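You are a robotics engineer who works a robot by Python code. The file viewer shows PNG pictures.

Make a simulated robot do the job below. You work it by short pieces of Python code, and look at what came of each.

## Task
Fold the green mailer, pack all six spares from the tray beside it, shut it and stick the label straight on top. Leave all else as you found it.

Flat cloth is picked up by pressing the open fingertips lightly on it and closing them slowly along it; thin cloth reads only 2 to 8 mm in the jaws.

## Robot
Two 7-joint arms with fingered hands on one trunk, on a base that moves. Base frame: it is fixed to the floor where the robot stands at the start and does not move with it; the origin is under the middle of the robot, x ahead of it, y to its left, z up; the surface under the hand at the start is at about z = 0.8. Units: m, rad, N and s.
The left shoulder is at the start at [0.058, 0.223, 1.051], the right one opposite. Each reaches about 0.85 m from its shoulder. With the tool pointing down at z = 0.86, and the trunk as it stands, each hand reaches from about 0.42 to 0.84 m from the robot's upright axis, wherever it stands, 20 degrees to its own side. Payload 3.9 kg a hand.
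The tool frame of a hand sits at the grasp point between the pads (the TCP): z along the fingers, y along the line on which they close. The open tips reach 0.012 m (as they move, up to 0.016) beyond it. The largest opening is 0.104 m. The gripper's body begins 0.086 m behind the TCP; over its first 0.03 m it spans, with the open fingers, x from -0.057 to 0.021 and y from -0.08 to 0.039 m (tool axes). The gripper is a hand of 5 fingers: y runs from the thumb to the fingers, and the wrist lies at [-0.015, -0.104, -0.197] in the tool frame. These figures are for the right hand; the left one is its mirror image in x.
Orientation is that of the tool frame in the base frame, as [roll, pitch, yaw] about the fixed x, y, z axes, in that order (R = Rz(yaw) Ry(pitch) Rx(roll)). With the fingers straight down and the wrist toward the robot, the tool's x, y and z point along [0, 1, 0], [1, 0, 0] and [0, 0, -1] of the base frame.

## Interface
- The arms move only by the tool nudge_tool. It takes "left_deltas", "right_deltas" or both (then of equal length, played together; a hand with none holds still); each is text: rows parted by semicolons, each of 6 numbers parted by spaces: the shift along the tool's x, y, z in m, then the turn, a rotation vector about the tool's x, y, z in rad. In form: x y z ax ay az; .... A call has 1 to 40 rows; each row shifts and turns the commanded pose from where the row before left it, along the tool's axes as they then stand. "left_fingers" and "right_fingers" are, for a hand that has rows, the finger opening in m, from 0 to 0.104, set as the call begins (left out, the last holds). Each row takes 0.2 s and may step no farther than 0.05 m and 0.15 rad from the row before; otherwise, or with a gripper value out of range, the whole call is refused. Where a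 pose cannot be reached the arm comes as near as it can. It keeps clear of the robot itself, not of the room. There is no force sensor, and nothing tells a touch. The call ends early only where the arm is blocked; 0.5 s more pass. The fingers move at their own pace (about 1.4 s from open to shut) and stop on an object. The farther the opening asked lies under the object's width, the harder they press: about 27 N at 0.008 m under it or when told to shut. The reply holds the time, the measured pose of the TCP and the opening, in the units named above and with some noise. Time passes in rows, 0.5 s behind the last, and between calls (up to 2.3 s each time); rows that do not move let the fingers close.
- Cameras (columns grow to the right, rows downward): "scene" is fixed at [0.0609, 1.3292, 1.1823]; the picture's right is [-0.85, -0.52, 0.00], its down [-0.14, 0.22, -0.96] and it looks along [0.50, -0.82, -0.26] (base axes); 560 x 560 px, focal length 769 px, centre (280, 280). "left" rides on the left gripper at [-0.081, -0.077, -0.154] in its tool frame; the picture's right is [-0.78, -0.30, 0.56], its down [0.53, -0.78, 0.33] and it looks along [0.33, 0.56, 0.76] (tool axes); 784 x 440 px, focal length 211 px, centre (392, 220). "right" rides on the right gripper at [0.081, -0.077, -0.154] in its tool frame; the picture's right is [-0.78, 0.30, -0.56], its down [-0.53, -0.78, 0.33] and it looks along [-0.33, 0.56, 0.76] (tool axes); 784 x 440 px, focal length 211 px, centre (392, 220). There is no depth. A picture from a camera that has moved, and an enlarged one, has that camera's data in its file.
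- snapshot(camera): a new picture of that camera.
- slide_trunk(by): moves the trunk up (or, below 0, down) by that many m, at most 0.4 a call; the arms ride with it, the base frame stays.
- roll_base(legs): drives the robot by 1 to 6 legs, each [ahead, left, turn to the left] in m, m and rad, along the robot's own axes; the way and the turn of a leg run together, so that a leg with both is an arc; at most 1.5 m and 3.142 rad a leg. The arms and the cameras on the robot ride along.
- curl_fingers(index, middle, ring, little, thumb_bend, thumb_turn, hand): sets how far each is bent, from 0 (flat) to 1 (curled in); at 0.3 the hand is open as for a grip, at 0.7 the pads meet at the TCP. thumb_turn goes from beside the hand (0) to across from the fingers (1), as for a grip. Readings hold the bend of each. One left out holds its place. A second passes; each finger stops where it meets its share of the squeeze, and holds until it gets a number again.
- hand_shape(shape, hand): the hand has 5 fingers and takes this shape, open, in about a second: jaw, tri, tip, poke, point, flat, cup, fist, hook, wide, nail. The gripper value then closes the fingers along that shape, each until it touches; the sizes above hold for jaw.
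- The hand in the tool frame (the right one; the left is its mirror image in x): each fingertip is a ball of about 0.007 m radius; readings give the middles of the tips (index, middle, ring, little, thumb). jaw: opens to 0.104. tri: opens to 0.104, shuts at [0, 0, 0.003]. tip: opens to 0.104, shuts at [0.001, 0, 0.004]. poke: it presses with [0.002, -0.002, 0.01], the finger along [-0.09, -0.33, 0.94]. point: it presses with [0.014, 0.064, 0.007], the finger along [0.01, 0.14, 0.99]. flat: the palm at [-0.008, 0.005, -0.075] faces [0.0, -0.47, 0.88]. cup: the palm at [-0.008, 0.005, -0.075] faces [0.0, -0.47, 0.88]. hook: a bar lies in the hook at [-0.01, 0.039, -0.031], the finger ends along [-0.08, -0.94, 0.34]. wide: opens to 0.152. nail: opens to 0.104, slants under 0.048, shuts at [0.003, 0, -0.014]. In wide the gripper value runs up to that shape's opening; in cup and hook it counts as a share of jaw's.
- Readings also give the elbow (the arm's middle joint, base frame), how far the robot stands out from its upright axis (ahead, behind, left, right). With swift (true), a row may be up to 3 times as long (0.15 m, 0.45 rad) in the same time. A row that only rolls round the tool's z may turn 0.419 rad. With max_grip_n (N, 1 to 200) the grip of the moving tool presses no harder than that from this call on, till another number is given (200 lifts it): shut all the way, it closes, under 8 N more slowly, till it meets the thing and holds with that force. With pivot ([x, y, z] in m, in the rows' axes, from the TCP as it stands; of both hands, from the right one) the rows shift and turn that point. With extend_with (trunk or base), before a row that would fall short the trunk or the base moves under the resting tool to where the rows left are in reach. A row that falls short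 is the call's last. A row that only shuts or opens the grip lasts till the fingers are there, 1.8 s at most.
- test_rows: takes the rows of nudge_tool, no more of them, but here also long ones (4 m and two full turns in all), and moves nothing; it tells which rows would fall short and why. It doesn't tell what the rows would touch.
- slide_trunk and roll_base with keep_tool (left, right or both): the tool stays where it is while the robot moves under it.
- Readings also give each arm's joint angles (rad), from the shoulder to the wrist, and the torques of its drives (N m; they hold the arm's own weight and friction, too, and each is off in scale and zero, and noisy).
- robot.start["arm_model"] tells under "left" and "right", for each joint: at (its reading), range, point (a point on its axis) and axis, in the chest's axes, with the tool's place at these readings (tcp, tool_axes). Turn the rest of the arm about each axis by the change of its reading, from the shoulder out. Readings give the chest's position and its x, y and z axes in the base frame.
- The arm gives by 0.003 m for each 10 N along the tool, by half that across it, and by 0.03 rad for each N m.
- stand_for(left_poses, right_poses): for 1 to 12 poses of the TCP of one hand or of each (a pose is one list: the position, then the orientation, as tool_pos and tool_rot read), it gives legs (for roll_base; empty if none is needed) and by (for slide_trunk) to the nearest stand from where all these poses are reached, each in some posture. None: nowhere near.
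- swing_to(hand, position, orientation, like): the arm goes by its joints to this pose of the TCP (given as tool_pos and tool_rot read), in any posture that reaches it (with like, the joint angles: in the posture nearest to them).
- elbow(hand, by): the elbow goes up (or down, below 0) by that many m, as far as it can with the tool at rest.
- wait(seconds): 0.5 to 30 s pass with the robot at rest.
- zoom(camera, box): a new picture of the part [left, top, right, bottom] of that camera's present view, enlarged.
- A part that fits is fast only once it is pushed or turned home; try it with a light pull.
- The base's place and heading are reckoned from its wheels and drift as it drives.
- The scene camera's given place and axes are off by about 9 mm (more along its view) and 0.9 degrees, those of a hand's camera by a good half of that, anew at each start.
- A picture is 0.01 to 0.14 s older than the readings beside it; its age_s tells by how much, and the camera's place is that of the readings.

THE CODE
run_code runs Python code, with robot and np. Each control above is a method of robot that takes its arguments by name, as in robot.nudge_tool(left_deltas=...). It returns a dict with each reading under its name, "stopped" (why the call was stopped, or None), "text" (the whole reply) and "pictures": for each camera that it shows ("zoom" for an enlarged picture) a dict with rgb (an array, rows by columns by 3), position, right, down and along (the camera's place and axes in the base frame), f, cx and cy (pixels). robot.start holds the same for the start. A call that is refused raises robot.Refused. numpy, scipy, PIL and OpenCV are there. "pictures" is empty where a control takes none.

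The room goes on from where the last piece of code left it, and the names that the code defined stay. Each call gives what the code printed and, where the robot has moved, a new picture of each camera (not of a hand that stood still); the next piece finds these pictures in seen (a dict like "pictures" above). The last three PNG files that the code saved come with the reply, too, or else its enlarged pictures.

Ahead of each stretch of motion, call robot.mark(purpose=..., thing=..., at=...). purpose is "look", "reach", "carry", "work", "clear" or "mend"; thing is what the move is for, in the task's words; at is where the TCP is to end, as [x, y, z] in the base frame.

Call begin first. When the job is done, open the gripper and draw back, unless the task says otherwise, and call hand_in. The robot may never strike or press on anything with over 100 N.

Request:
begin()

```text
The code runs in /workdir/runs/start0.
time: 0.0
left_tool_pos: [0.3539, 0.49, 0.9208]
left_tool_rot: [3.141, 0.003, 1.569]
left_gripper_width: 0.1036
left_shape: jaw
left_bend: [0.3, 0.3, 0.3, 0.3, 0.3, 0.97]
left_fingertips: [[-0.007, 0.0581, 0.0026], [0.0113, 0.0599, 0.0036], [0.0284, 0.0606, 0.0006], [0.0429, 0.0562, -0.0191], [0.0002, -0.0592, 0.0019]]
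left_joint angles: [-0.009, 1.037, 0.918, 2.112, 1.276, -1.768, 0.098]
left_joint torques: [4.6, 12.75, 3.99, 1.07, -0.11, 0.65, -0.03]
left_elbow: [0.0434, 0.5147, 0.8993]
right_tool_pos: [0.4865, 0.039, 0.9988]
right_tool_rot: [-3.139, 0.001, 1.573]
right_gripper_width: 0.1038
right_shape: jaw
right_bend: [0.3, 0.3, 0.3, 0.3, 0.3, 0.97]
right_fingertips: [[0.0059, 0.0578, 0.0029], [-0.0113, 0.0586, 0.0041], [-0.0281, 0.0594, 0.0002], [-0.0428, 0.0568, -0.0192], [0.0005, -0.0593, 0.0016]]
right_joint angles: [1.812, 0.171, -1.182, 1.77, -2.1, 1.911, -1.747]
right_joint torques: [17.03, -0.29, 7.57, 0.13, -0.7, -0.11, 0.0]
right_elbow: [0.3832, -0.2595, 1.0834]
trunk travel left (down, up): [-0.175, 0.216]
robot x, y, heading: [0.0023, -0.0023, 0.0]
stands out: [0.563, 0.424, 0.584, 0.32]
chest position: [0.0198, 0.0025, 1.0564]
chest axes: [[0.9859, -0.0004, -0.1676], [0.0, 1.0, -0.0022], [0.1676, 0.0022, 0.9859]]
at 0 s; pictures: scene, right, left
```

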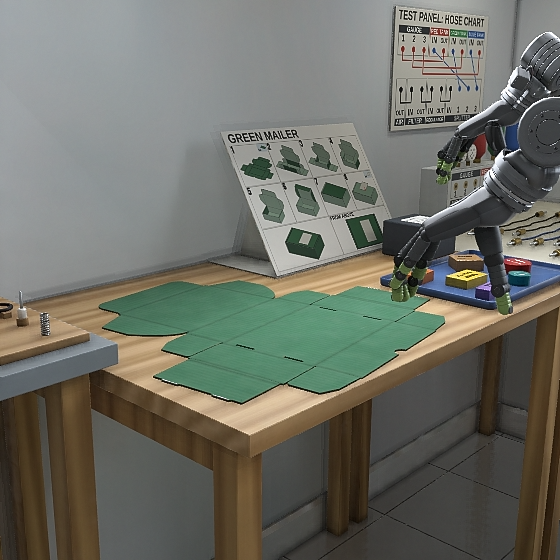

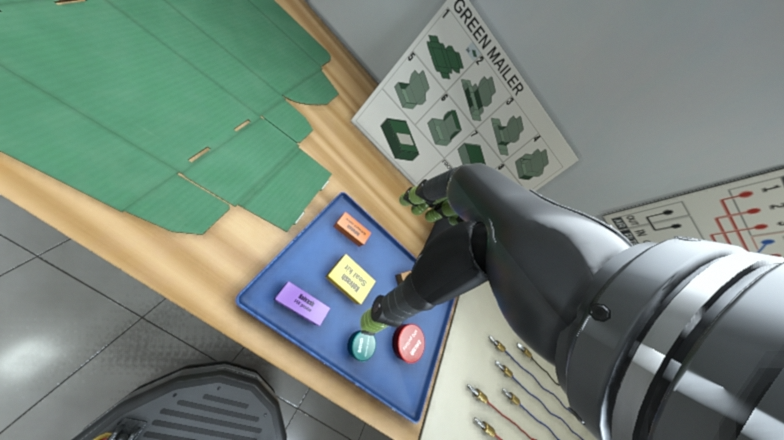

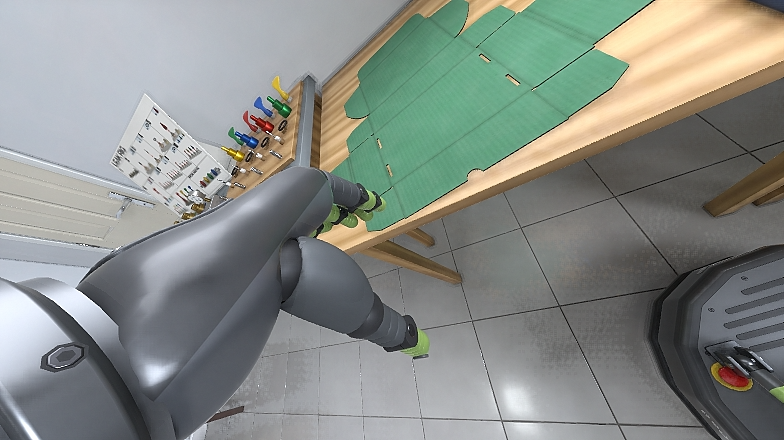

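```python
import json
print(robot.start.keys())
print(robot.start['text'] if 'text' in robot.start else '')
print(robot.start['arm_model'])
for k,v in robot.start['pictures'].items():
    print(k,{a:b for a,b in v.items() if a!='rgb'})
z=robot.zoom(camera='scene',box=[215,115,400,300])
print(z['text'])
z=robot.zoom(camera='scene',box=[370,170,560,360])
z=robot.zoom(camera='scene',box=[90,150,460,520])
```

```text
dict_keys(['stopped', 'text', 'time', 'left_tool_pos', 'left_tool_rot', 'left_gripper_width', 'left_shape', 'left_bend', 'left_fingertips', 'left_joint angles', 'left_joint torques', 'left_elbow', 'right_tool_pos', 'right_tool_rot', 'right_gripper_width', 'right_shape', 'right_bend', 'right_fingertips', 'right_joint angles', 'right_joint torques', 'right_elbow', 'trunk travel left (down, up)', 'robot x, y, heading', 'stands out', 'chest position', 'chest axes', 'pictures', 'arm_model'])
time: 0.0
left_tool_pos: [0.3539, 0.49, 0.9208]
left_tool_rot: [3.141, 0.003, 1.569]
left_gripper_width: 0.1036
left_shape: jaw
left_bend: [0.3, 0.3, 0.3, 0.3, 0.3, 0.97]
left_fingertips: [[-0.007, 0.0581, 0.0026], [0.0113, 0.0599, 0.0036], [0.0284, 0.0606, 0.0006], [0.0429, 0.0562, -0.0191], [0.0002, -0.0592, 0.0019]]
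left_joint angles: [-0.009, 1.037, 0.918, 2.112, 1.276, -1.768, 0.098]
left_joint torques: [4.6, 12.75, 3.99, 1.07, -0.11, 0.65, -0.03]
left_elbow: [0.0434, 0.5147, 0.8993]
right_tool_pos: [0.4865, 0.039, 0.9988]
right_tool_rot: [-3.139, 0.001, 1.573]
right_gripper_width: 0.1038
right_shape: jaw
right_bend: [0.3, 0.3, 0.3, 0.3, 0.3, 0.97]
right_fingertips: [[0.0059, 0.0578, 0.0029], [-0.0113, 0.0586, 0.0041], [-0.0281, 0.0594, 0.0002], [-0.0428, 0.0568, -0.0192], [0.0005, -0.0593, 0.0016]]
right_joint angles: [1.812, 0.171, -1.182, 1.77, -2.1, 1.911, -1.747]
right_joint torques: [17.03, -0.29, 7.57, 0.13, -0.7, -0.11, 0.0]
right_elbow: [0.3832, -0.2595, 1.0834]
trunk travel left (down, up): [-0.175, 0.216]
robot x, y, heading: [0.0023, -0.0023, 0.0]
stands out: [0.563, 0.424, 0.584, 0.32]
chest position: [0.0198, 0.0025, 1.0564]
chest axes: [[0.9859, -0.0004, -0.1676], [0.0, 1.0, -0.0022], [0.1676, 0.0022, 0.9859]]
{'left': {'at': [-0.00908, 1.0376, 0.91857, 2.1115, 1.27531, -1.76784, 0.09721], 'range': [[-1.15192, 2.96706], [-0.40143, 2.56563], [-2.56563, 2.56563], [0.03491, 2.51327], [-2.86234, 2.86234], [-2.00713, 2.00713], [-3.00197, 3.00197]], 'point': [[0.0387, 0.1512, 0.0008], [0.0387, 0.2207, 0.001], [0.0383, 0.3055, -0.0488], [0.0495, 0.5113, -0.1513], [0.1067, 0.5207, -0.0713], [0.2151, 0.5004, 0.1022], [0.2551, 0.5005, 0.0645]], 'axis': [[0.0004, -1.0, -0.0022], [1.0, 0.0004, -0.008], [0.0044, -0.8623, 0.5064], [0.7907, -0.3071, -0.5297], [-0.5271, 0.0986, -0.844], [-0.0677, -0.995, -0.074], [-0.7275, -0.0015, 0.6861]], 'slides': [False, False, False, False, False, False, False], 'tcp': [0.3512, 0.4858, -0.0747], 'tool_axes': [[0.0011, 1.0, 0.0034], [0.9858, -0.0017, 0.1681], [0.1681, 0.0032, -0.9858]]}, 'right': {'at': [1.81218, 0.17069, -1.18176, 1.77046, -2.10015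, 1.91148, -1.74725], 'range': [[-1.15192, 2.96706], [-0.40143, 2.56563], [-2.56563, 2.56563], [0.03491, 2.51327], [-2.86234, 2.86234], [-2.00713, 2.00713], [-3.00197, 3.00197]], 'point': [[0.0388, -0.1558, 0.0001], [0.0388, -0.2253, 0.0], [0.1329, -0.2421, 0.0232], [0.3535, -0.2628, 0.0855], [0.3599, -0.1729, 0.1259], [0.3332, 0.0177, 0.1985], [0.3732, 0.0178, 0.1607]], 'axis': [[0.0004, -1.0, -0.0022], [0.24, 0.0022, -0.9708], [0.9567, -0.17, 0.2362], [-0.2845, -0.3757, 0.882], [-0.1298, 0.9266, 0.3529], [-0.6762, 0.1775, -0.715], [0.7268, 0.0028, -0.6868]], 'slides': [False, False, False, False, False, False, False], 'tcp': [0.4692, 0.0334, 0.0215], 'tool_axes': [[-0.0006, 1.0, 0.0034], [0.9859, 0.0, 0.1672], [0.1672, 0.0035, -0.9859]]}}
scene {'position': array([0.0609, 1.3292, 1.1823]), 'right': array([-0.8545, -0.5194,  0.    ]), 'down': array([-0.1361,  0.224 , -0.965 ]), 'along': array([ 0.5012, -0.8247, -0.2621]), 'f': 769.3, 'cx': 280.0, 'cy': 280.0, 'age_s': 0.061}
right {'position': array([0.4113, 0.1189, 1.1532]), 'right': array([ 0.2957, -0.7764,  0.5565]), 'down': array([-0.7779, -0.5338, -0.3314]), 'along': array([ 0.5544, -0.3349, -0.7619]), 'f': 211.2, 'cx': 392.0, 'cy': 220.0, 'age_s': 0.05}
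left {'position': array([0.277 , 0.4083, 1.0749]), 'right': array([-0.2971, -0.7773, -0.5546]), 'down': array([-0.7763,  0.5348, -0.3335]), 'along': array([ 0.5558,  0.3315, -0.7623]), 'f': 211.2, 'cx': 392.0, 'cy': 220.0, 'age_s': 0.037}
3.03 times; it has an f, cx and cy of its own
at 0 s; pictures: 002_zoom.png, 003_zoom.png, 004_zoom.png
```

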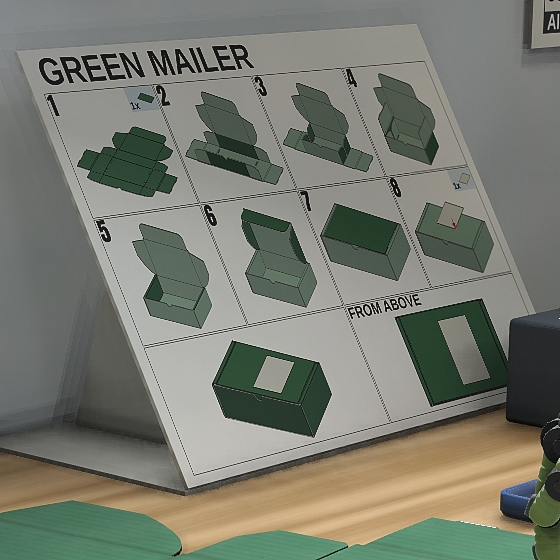

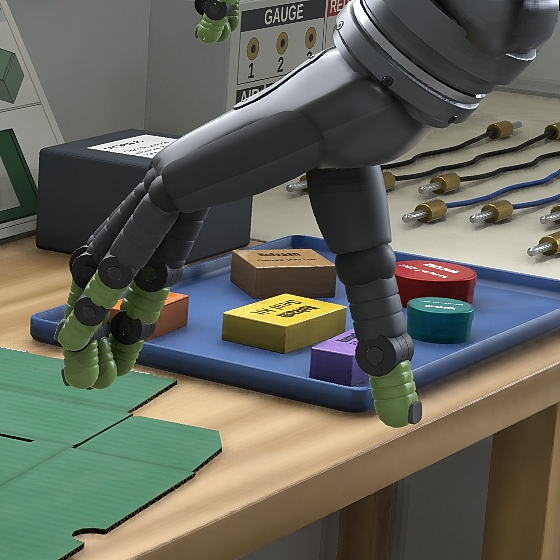

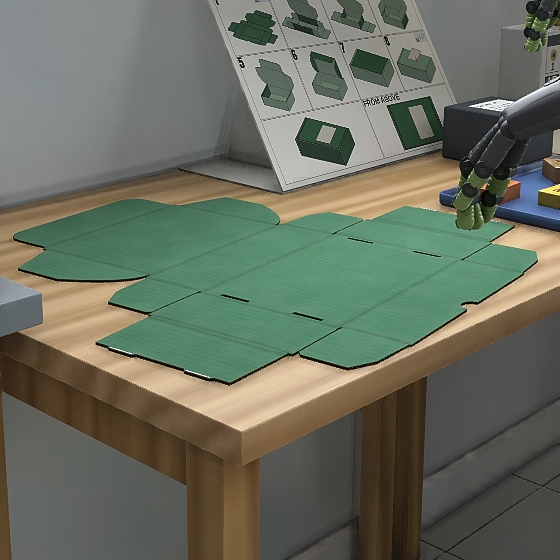

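```python
z=robot.zoom(camera='scene',box=[236,135,306,205])
z=robot.zoom(camera='scene',box=[300,128,375,203])
z=robot.zoom(camera='scene',box=[250,175,325,250])
```

```text
at 0 s; pictures: 005_zoom.png, 006_zoom.png, 007_zoom.png
```

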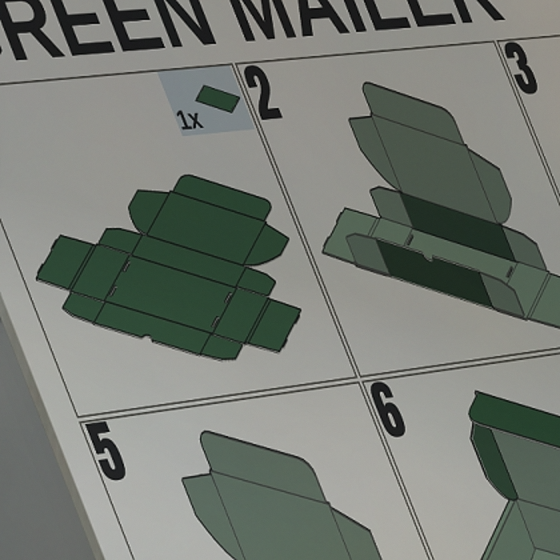

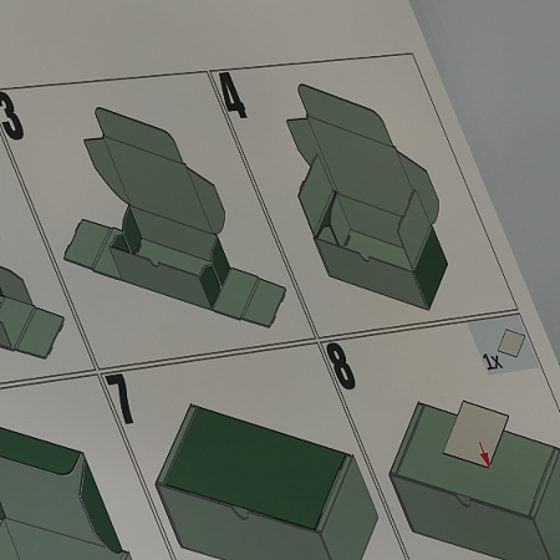

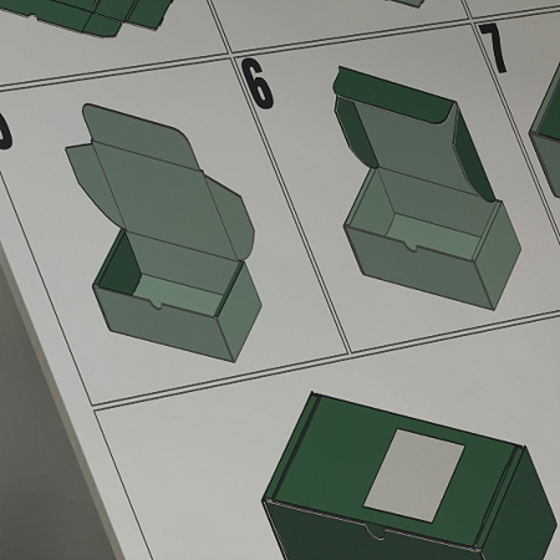

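```python
z=robot.zoom(camera='scene',box=[313,168,398,253])
z=robot.zoom(camera='scene',box=[375,195,465,285])
z=robot.zoom(camera='right',box=[340,0,600,200])
```

```text
at 0 s; pictures: 008_zoom.png, 009_zoom.png, 010_zoom.png
```

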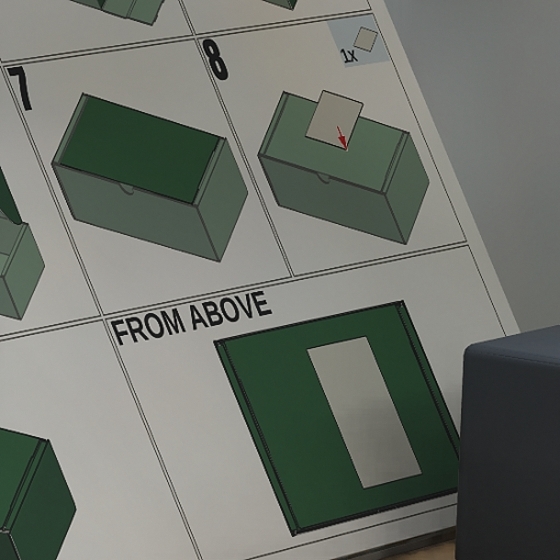

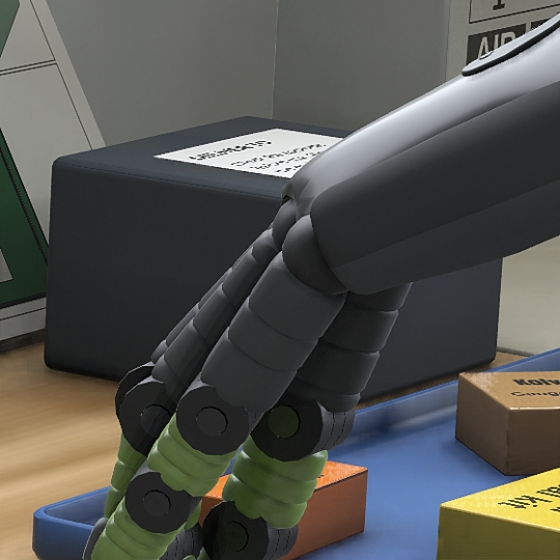

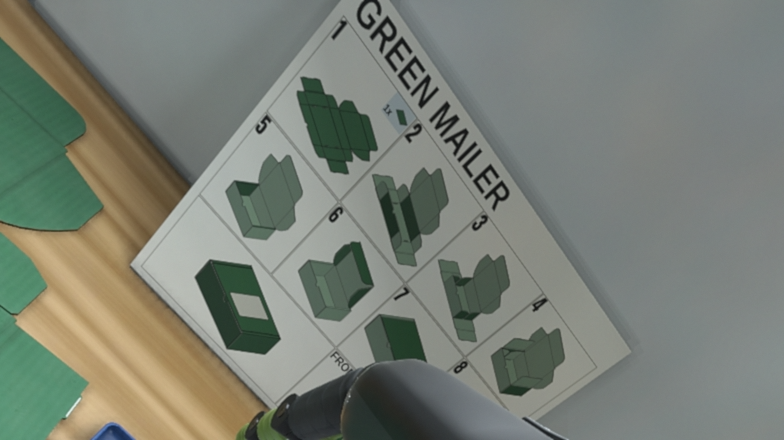

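```python
import cv2
from PIL import Image, ImageDraw
from scipy.spatial.transform import Rotation as Rot
np.set_printoptions(precision=4,suppress=True,linewidth=160)
def proj(c,P):
    P=np.asarray(P,float); d=P-c['position']
    z=d@c['along']
    return np.stack([c['cx']+c['f']*(d@c['right'])/z, c['cy']+c['f']*(d@c['down'])/z],-1)
def ray(c,u,v):
    d=c['along']+c['right']*(u-c['cx'])/c['f']+c['down']*(v-c['cy'])/c['f']
    return d/np.linalg.norm(d)
def onz(c,u,v,z=0.8):
    d=ray(c,u,v); t=(z-c['position'][2])/d[2]; return c['position']+t*d
def tri(obs):
    A=np.zeros((3,3));b=np.zeros(3)
    for c,u,v in obs:
        d=ray(c,u,v);M=np.eye(3)-np.outer(d,d);A+=M;b+=M@c['position']
    p=np.linalg.solve(A,b)
    return p,[float(np.linalg.norm(np.cross(p-c['position'],ray(c,u,v)))) for c,u,v in obs]
def ortho(c,z=0.8,xr=(0.3,1.1),yr=(-0.2,0.9),res=0.001,grid=0.05,name=None):
    xs=np.arange(xr[1],xr[0],-res);ys=np.arange(yr[1],yr[0],-res)
    X,Y=np.meshgrid(xs,ys,indexing='ij')
    P=np.stack([X,Y,np.full_like(X,z)],-1)
    uv=proj(c,P).astype(np.float32)
    bad=((P-c['position'])@c['along'])<=0.01
    uv[bad]=-10
    im=cv2.remap(np.ascontiguousarray(c['rgb']),uv[...,0]-0.5,uv[...,1]-0.5,cv2.INTER_CUBIC)
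    if grid:
        ov=im.copy()
        for x in np.arange(np.ceil(xr[0]/grid)*grid,xr[1],grid):
            r=int(round((xr[1]-x)/res));cv2.line(ov,(0,r),(im.shape[1],r),(255,255,255),1)
            cv2.putText(im,'%.2f'%x,(2,r-2),0,0.4,(255,0,0),1);cv2.putText(ov,'%.2f'%x,(2,r-2),0,0.4,(255,0,0),1)
        for y in np.arange(np.ceil(yr[0]/grid)*grid,yr[1],grid):
            q=int(round((yr[1]-y)/res));cv2.line(ov,(q,0),(q,im.shape[0]),(255,255,255),1)
            cv2.putText(im,'%.2f'%y,(q+2,12),0,0.4,(255,0,0),1);cv2.putText(ov,'%.2f'%y,(q+2,12),0,0.4,(255,0,0),1)
        im=cv2.addWeighted(im,0.75,ov,0.25,0)
    if name: Image.fromarray(im).save(name)
    return im
P0=robot.start['pictures']
for k in ['scene','left','right']:
    ortho(P0[k],name='o_%s.png'%k)
```

```text
at 0 s; pictures: o_scene.png, o_left.png, o_right.png
```

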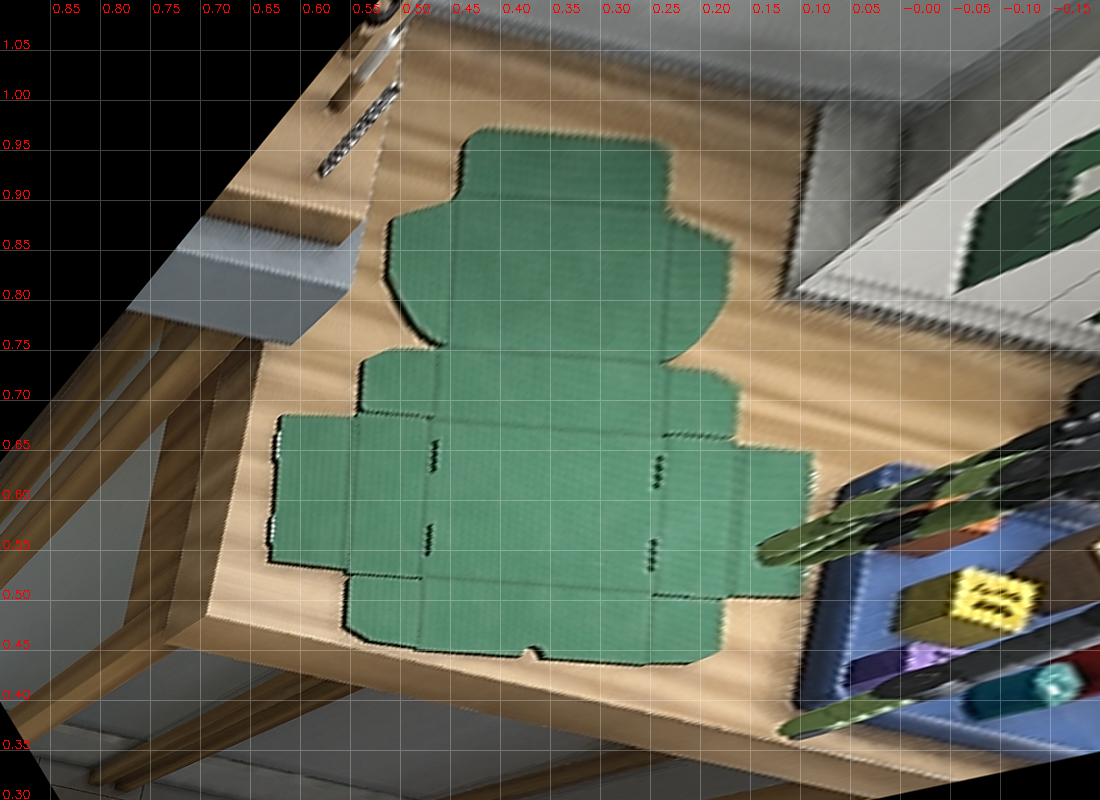

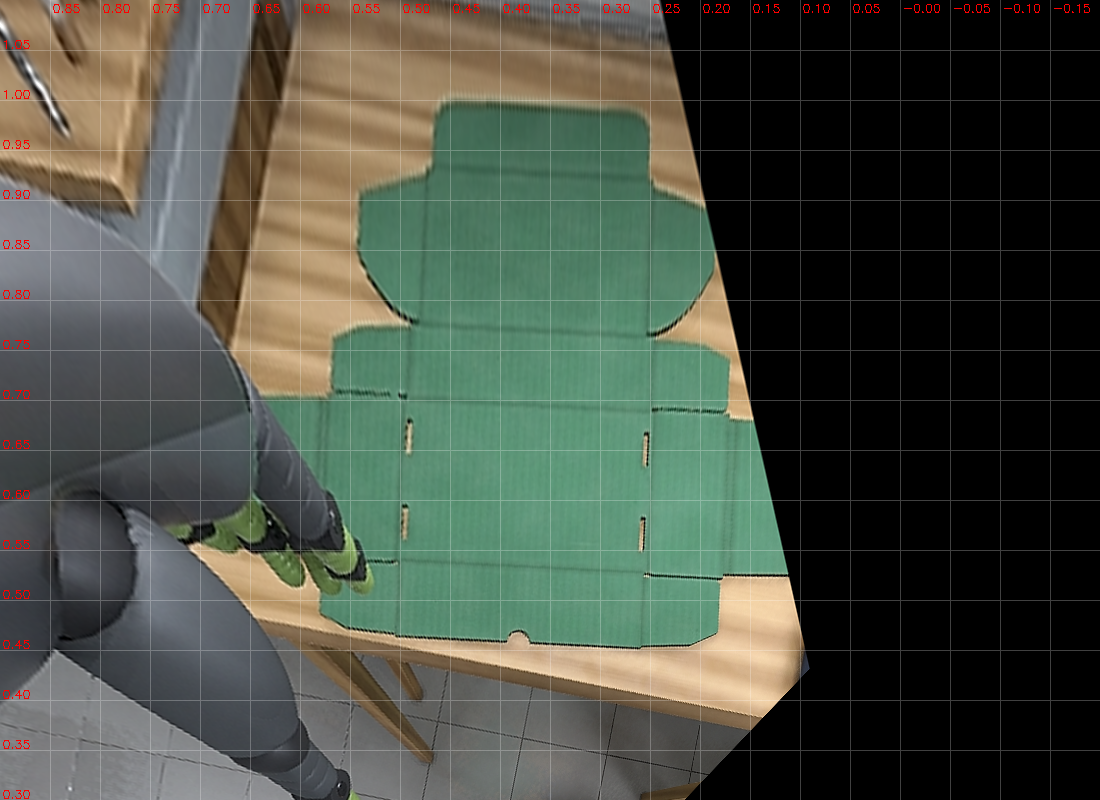

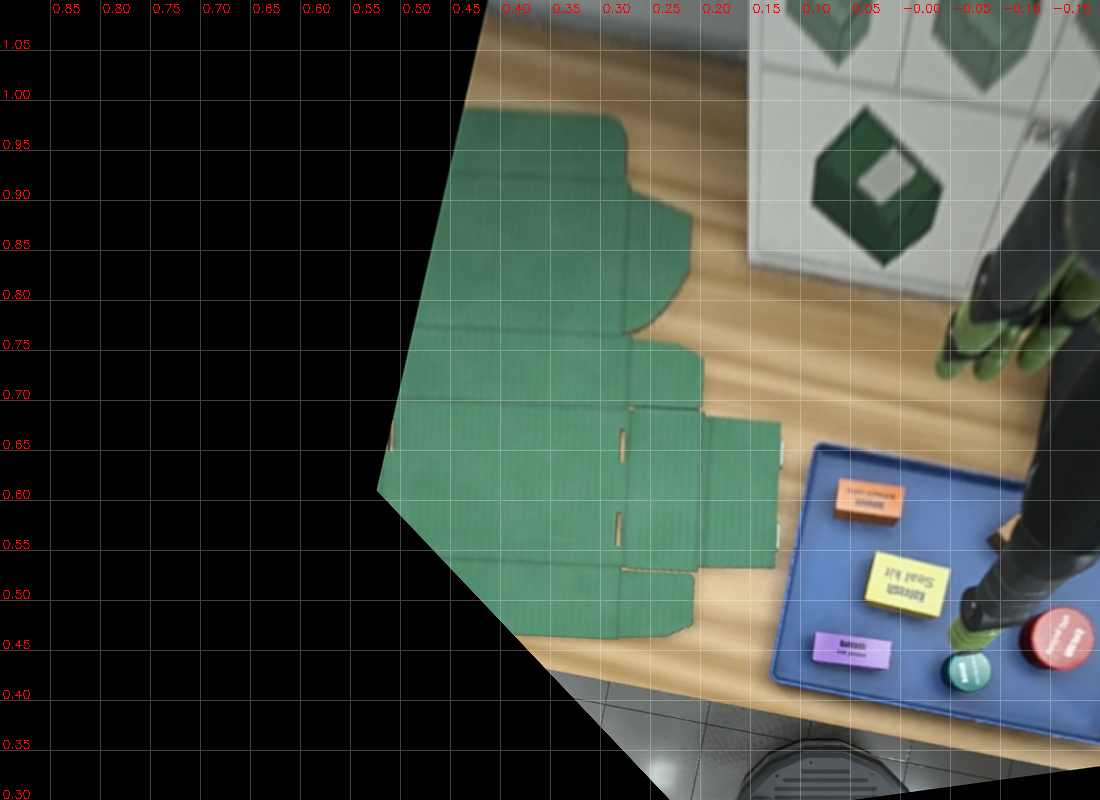

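```python
def mosaic(cam,box=None,k=4):
    W,H=(560,560) if cam=='scene' else (784,440)
    if box is None: box=[0,0,W,H]
    tw,th=W/k,H/k
    nx=int(np.ceil((box[2]-box[0])/tw-1e-6));ny=int(np.ceil((box[3]-box[1])/th-1e-6))
    x0=min(box[0],W-nx*tw);y0=min(box[1],H-ny*th)
    big=np.zeros((ny*H,nx*W,3),np.uint8);c0=None
    for j in range(ny):
        for i in range(nx):
            p=robot.zoom(camera=cam,box=[x0+i*tw,y0+j*th,x0+(i+1)*tw,y0+(j+1)*th])['pictures']['zoom']
            if c0 is None: c0=dict(p)
            big[j*H:(j+1)*H,i*W:(i+1)*W]=p['rgb'][:H,:W]
    c0['rgb']=big
    return c0
import time
t=time.time()
M0={k:mosaic(k) for k in ['scene','left','right']}
print(time.time()-t)
for k,v in M0.items(): print(k,v['rgb'].shape,{a:b for a,b in v.items() if a!='rgb'})
def crop(c,box,name,s=1.0,grid=100):
    im=c['rgb'][box[1]:box[3],box[0]:box[2]]
    im=cv2.resize(im,None,fx=s,fy=s,interpolation=cv2.INTER_CUBIC).copy()
    if grid:
        for u in range(int(np.ceil(box[0]/grid))*grid,box[2],grid):
            q=int((u-box[0])*s);cv2.line(im,(q,0),(q,8),(255,0,0),1);cv2.putText(im,str(u),(q+2,18),0,0.4,(255,0,0),1)
        for v in range(int(np.ceil(box[1]/grid))*grid,box[3],grid):
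            q=int((v-box[1])*s);cv2.line(im,(0,q),(8,q),(255,0,0),1);cv2.putText(im,str(v),(10,q+4),0,0.4,(255,0,0),1)
    Image.fromarray(im).save(name)
crop(M0['scene'],[350,1050,1850,1850],'a.png')
crop(M0['left'],[1200,0,2700,1050],'b.png')
crop(M0['right'],[0,0,1500,1050],'c.png')
```

```text
31.572749614715576
scene (2240, 2240, 3) {'position': array([0.0609, 1.3292, 1.1823]), 'right': array([-0.8545, -0.5194,  0.    ]), 'down': array([-0.1361,  0.224 , -0.965 ]), 'along': array([ 0.5012, -0.8247, -0.2621]), 'f': 3077.2, 'cx': 1120.0, 'cy': 1120.0, 'age_s': 0.061}
left (1760, 3136, 3) {'position': array([0.277 , 0.4083, 1.0749]), 'right': array([-0.2971, -0.7773, -0.5546]), 'down': array([-0.7763,  0.5348, -0.3335]), 'along': array([ 0.5558,  0.3315, -0.7623]), 'f': 844.7, 'cx': 1568.0, 'cy': 880.0, 'age_s': 0.037}
right (1760, 3136, 3) {'position': array([0.4113, 0.1189, 1.1532]), 'right': array([ 0.2957, -0.7764,  0.5565]), 'down': array([-0.7779, -0.5338, -0.3314]), 'along': array([ 0.5544, -0.3349, -0.7619]), 'f': 844.7, 'cx': 1568.0, 'cy': 880.0, 'age_s': 0.05}
at 0 s; pictures: a.png, b.png, c.png
```

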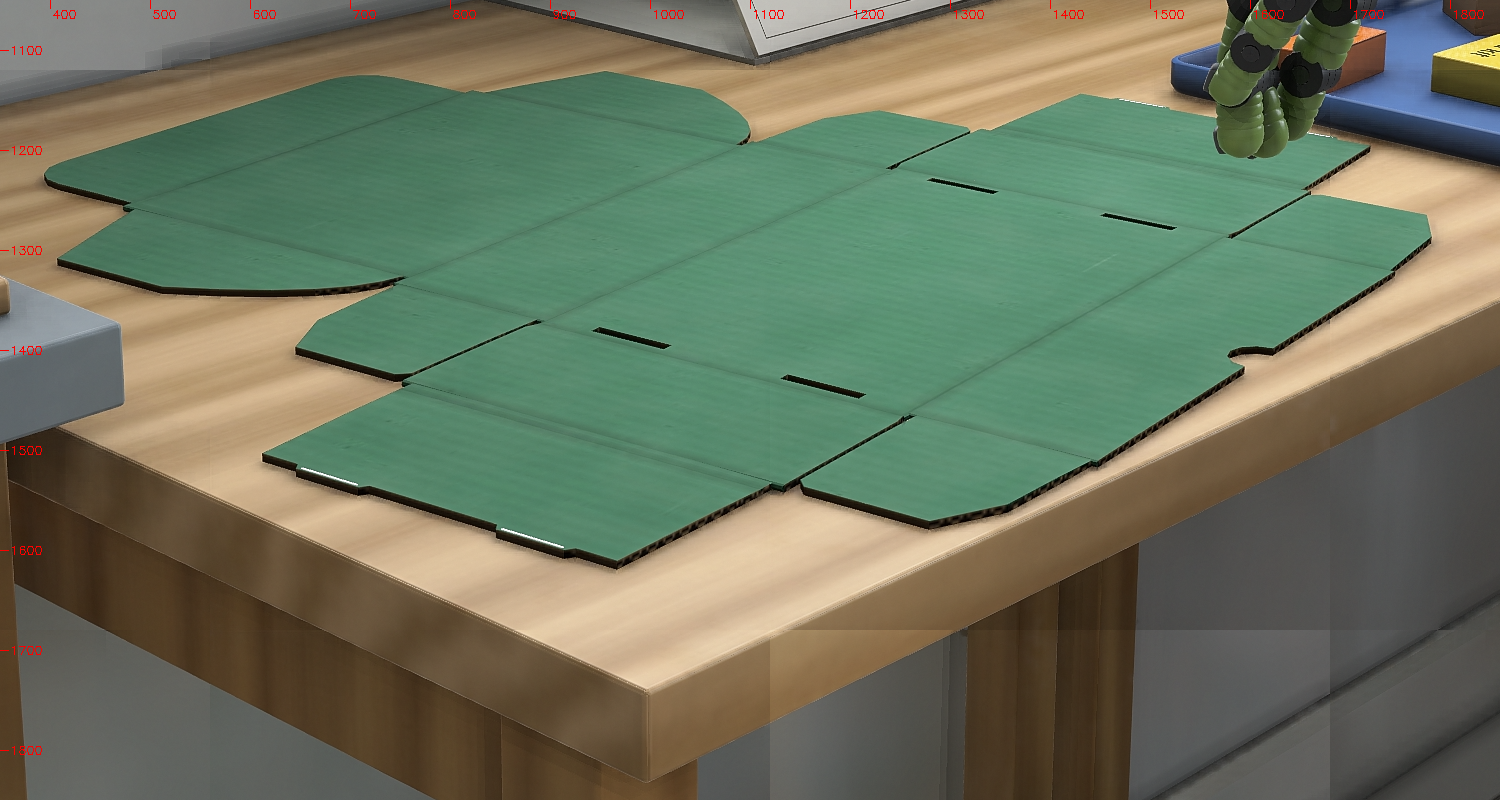

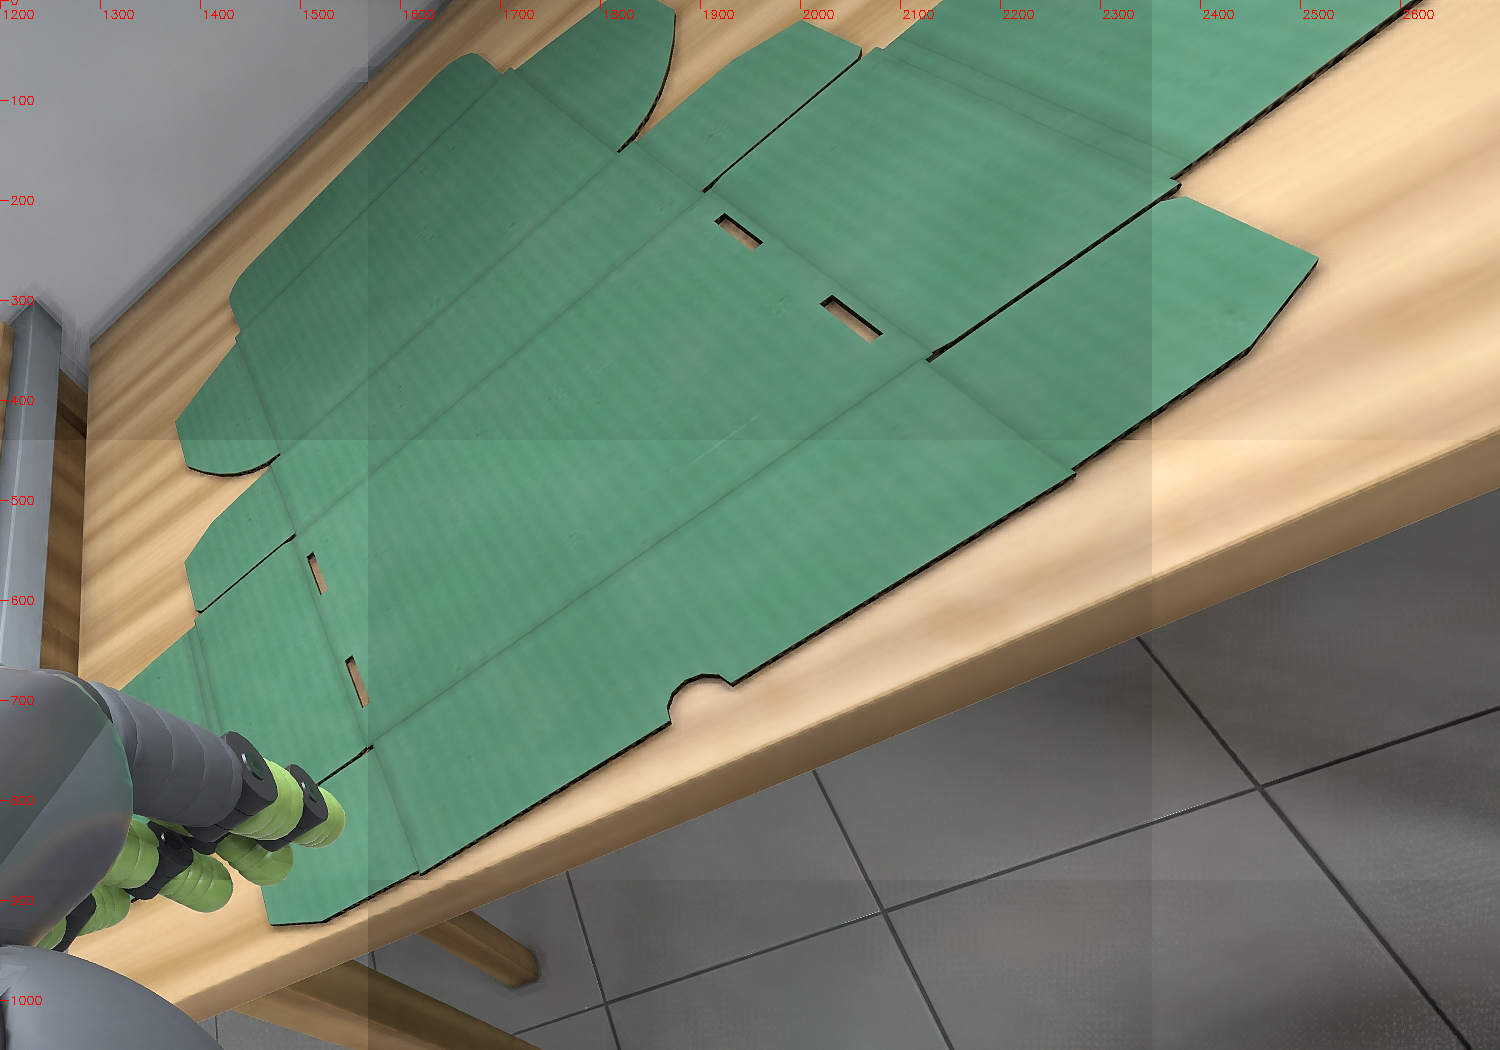

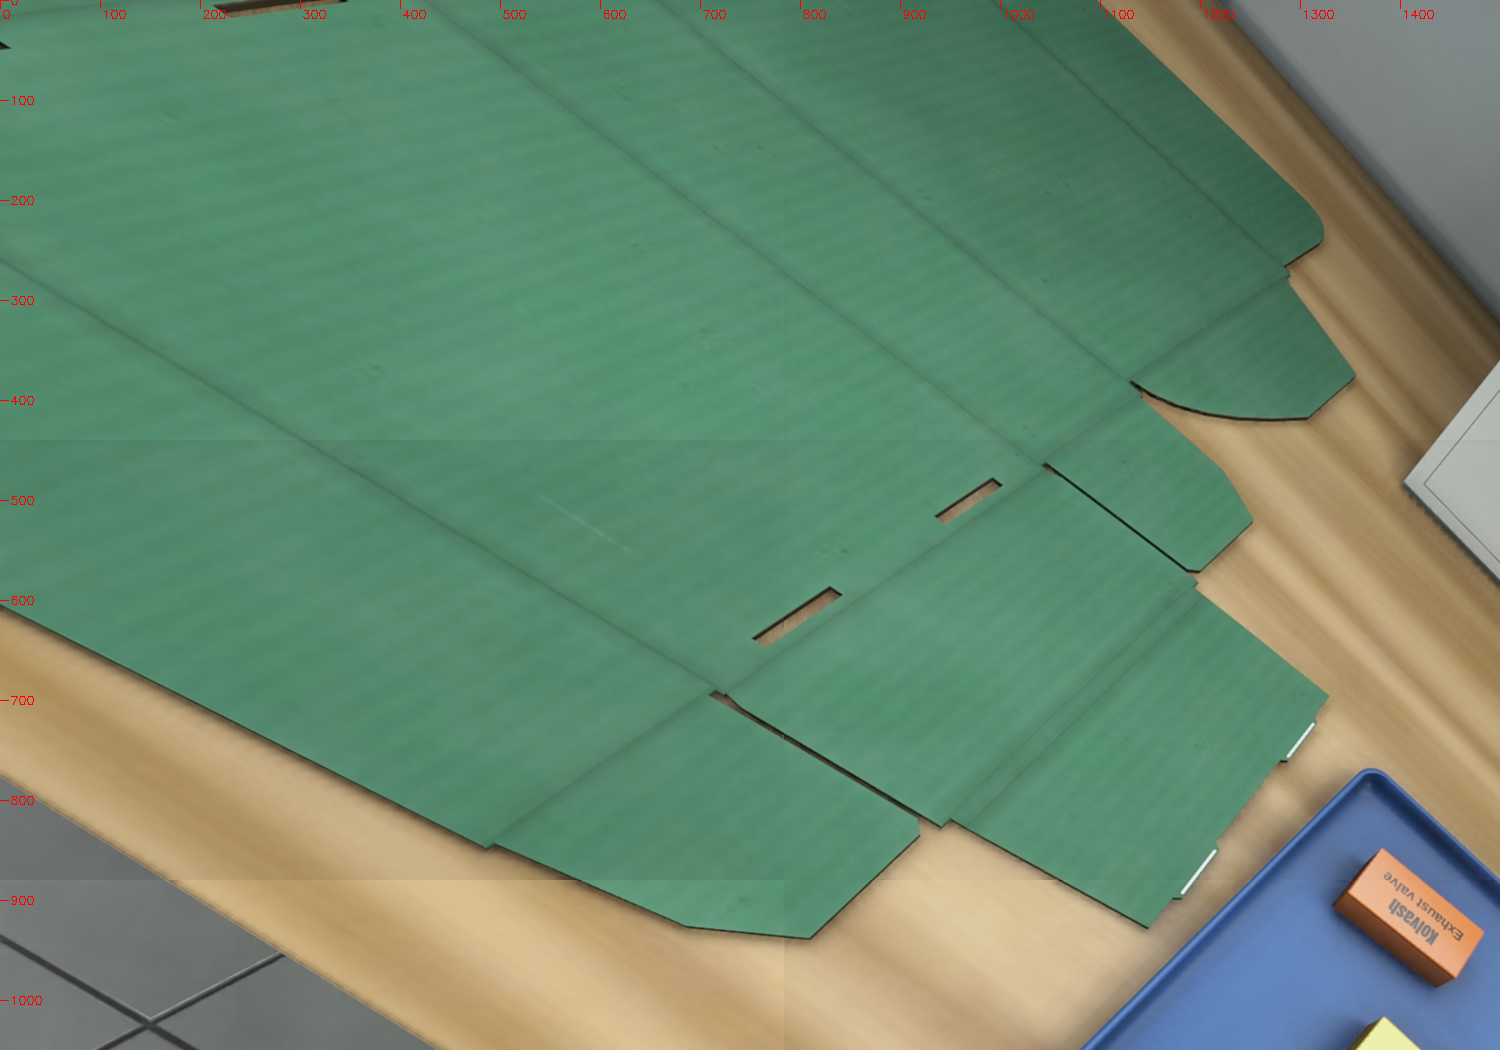

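```python
def Rm(rpy): return Rot.from_euler('xyz',rpy).as_matrix()
def tips(r,h):
    return np.array(r[h+'_tool_pos'])+np.array(r[h+'_fingertips'])@Rm(r[h+'_tool_rot']).T
S=robot.start
def overlay(c,pts,rad=0.007,col=(255,0,0)):
    d=dict(c);im=c['rgb'].copy()
    for p in pts:
        z=(p-c['position'])@c['along']
        if z<0.02: continue
        u=proj(c,p);cv2.circle(im,(int(round(u[0])),int(round(u[1]))),max(1,int(round(rad*c['f']/z))),col,1,cv2.LINE_AA)
    d['rgb']=im;return d
allt=np.vstack([tips(S,'left'),tips(S,'right')])
print(allt)
for k in M0: print(k,proj(M0[k],allt).round(1).tolist())
crop(overlay(M0['scene'],allt),[1500,550,2150,1300],'a.png',1.6,50)
crop(overlay(M0['left'],allt),[1150,650,1850,1500],'b.png',1.4,50)
crop(overlay(M0['right'],allt),[1350,600,2050,1450],'c.png',1.4,50)
```

```text
[[ 0.412   0.4829  0.9183]
 [ 0.4138  0.5012  0.9172]
 [ 0.4146  0.5183  0.9202]
 [ 0.4102  0.5329  0.9398]
 [ 0.2947  0.4903  0.9189]
 [ 0.5443  0.045   0.9957]
 [ 0.5451  0.0278  0.9946]
 [ 0.546   0.011   0.9985]
 [ 0.5434 -0.0037  1.0179]
 [ 0.4272  0.0394  0.9974]]
scene [[1575.4, 1176.9], [1545.5, 1193.9], [1520.3, 1198.0], [1515.8, 1147.8], [1946.9, 1240.8], [1698.8, 724.8], [1711.0, 722.7], [1723.2, 709.5], [1742.4, 663.0], [1967.7, 739.3]]
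left [[1524.8, 831.2], [1473.6, 865.3], [1419.7, 893.4], [1330.2, 912.1], [1663.0, 1324.9], [3925.1, -2704.1], [4184.8, -2983.6], [4581.0, -3515.7], [5757.1, -5390.5], [13438.6, -11110.7]]
right [[-4502.7, -838.8], [-5220.7, -1150.2], [-6559.4, -1685.0], [-14385.1, -4529.7], [38086.4, 3288.5], [1603.0, 834.3], [1650.4, 869.1], [1706.4, 895.2], [1797.0, 909.0], [1456.9, 1327.8]]
at 0 s; pictures: a.png, b.png, c.png
```

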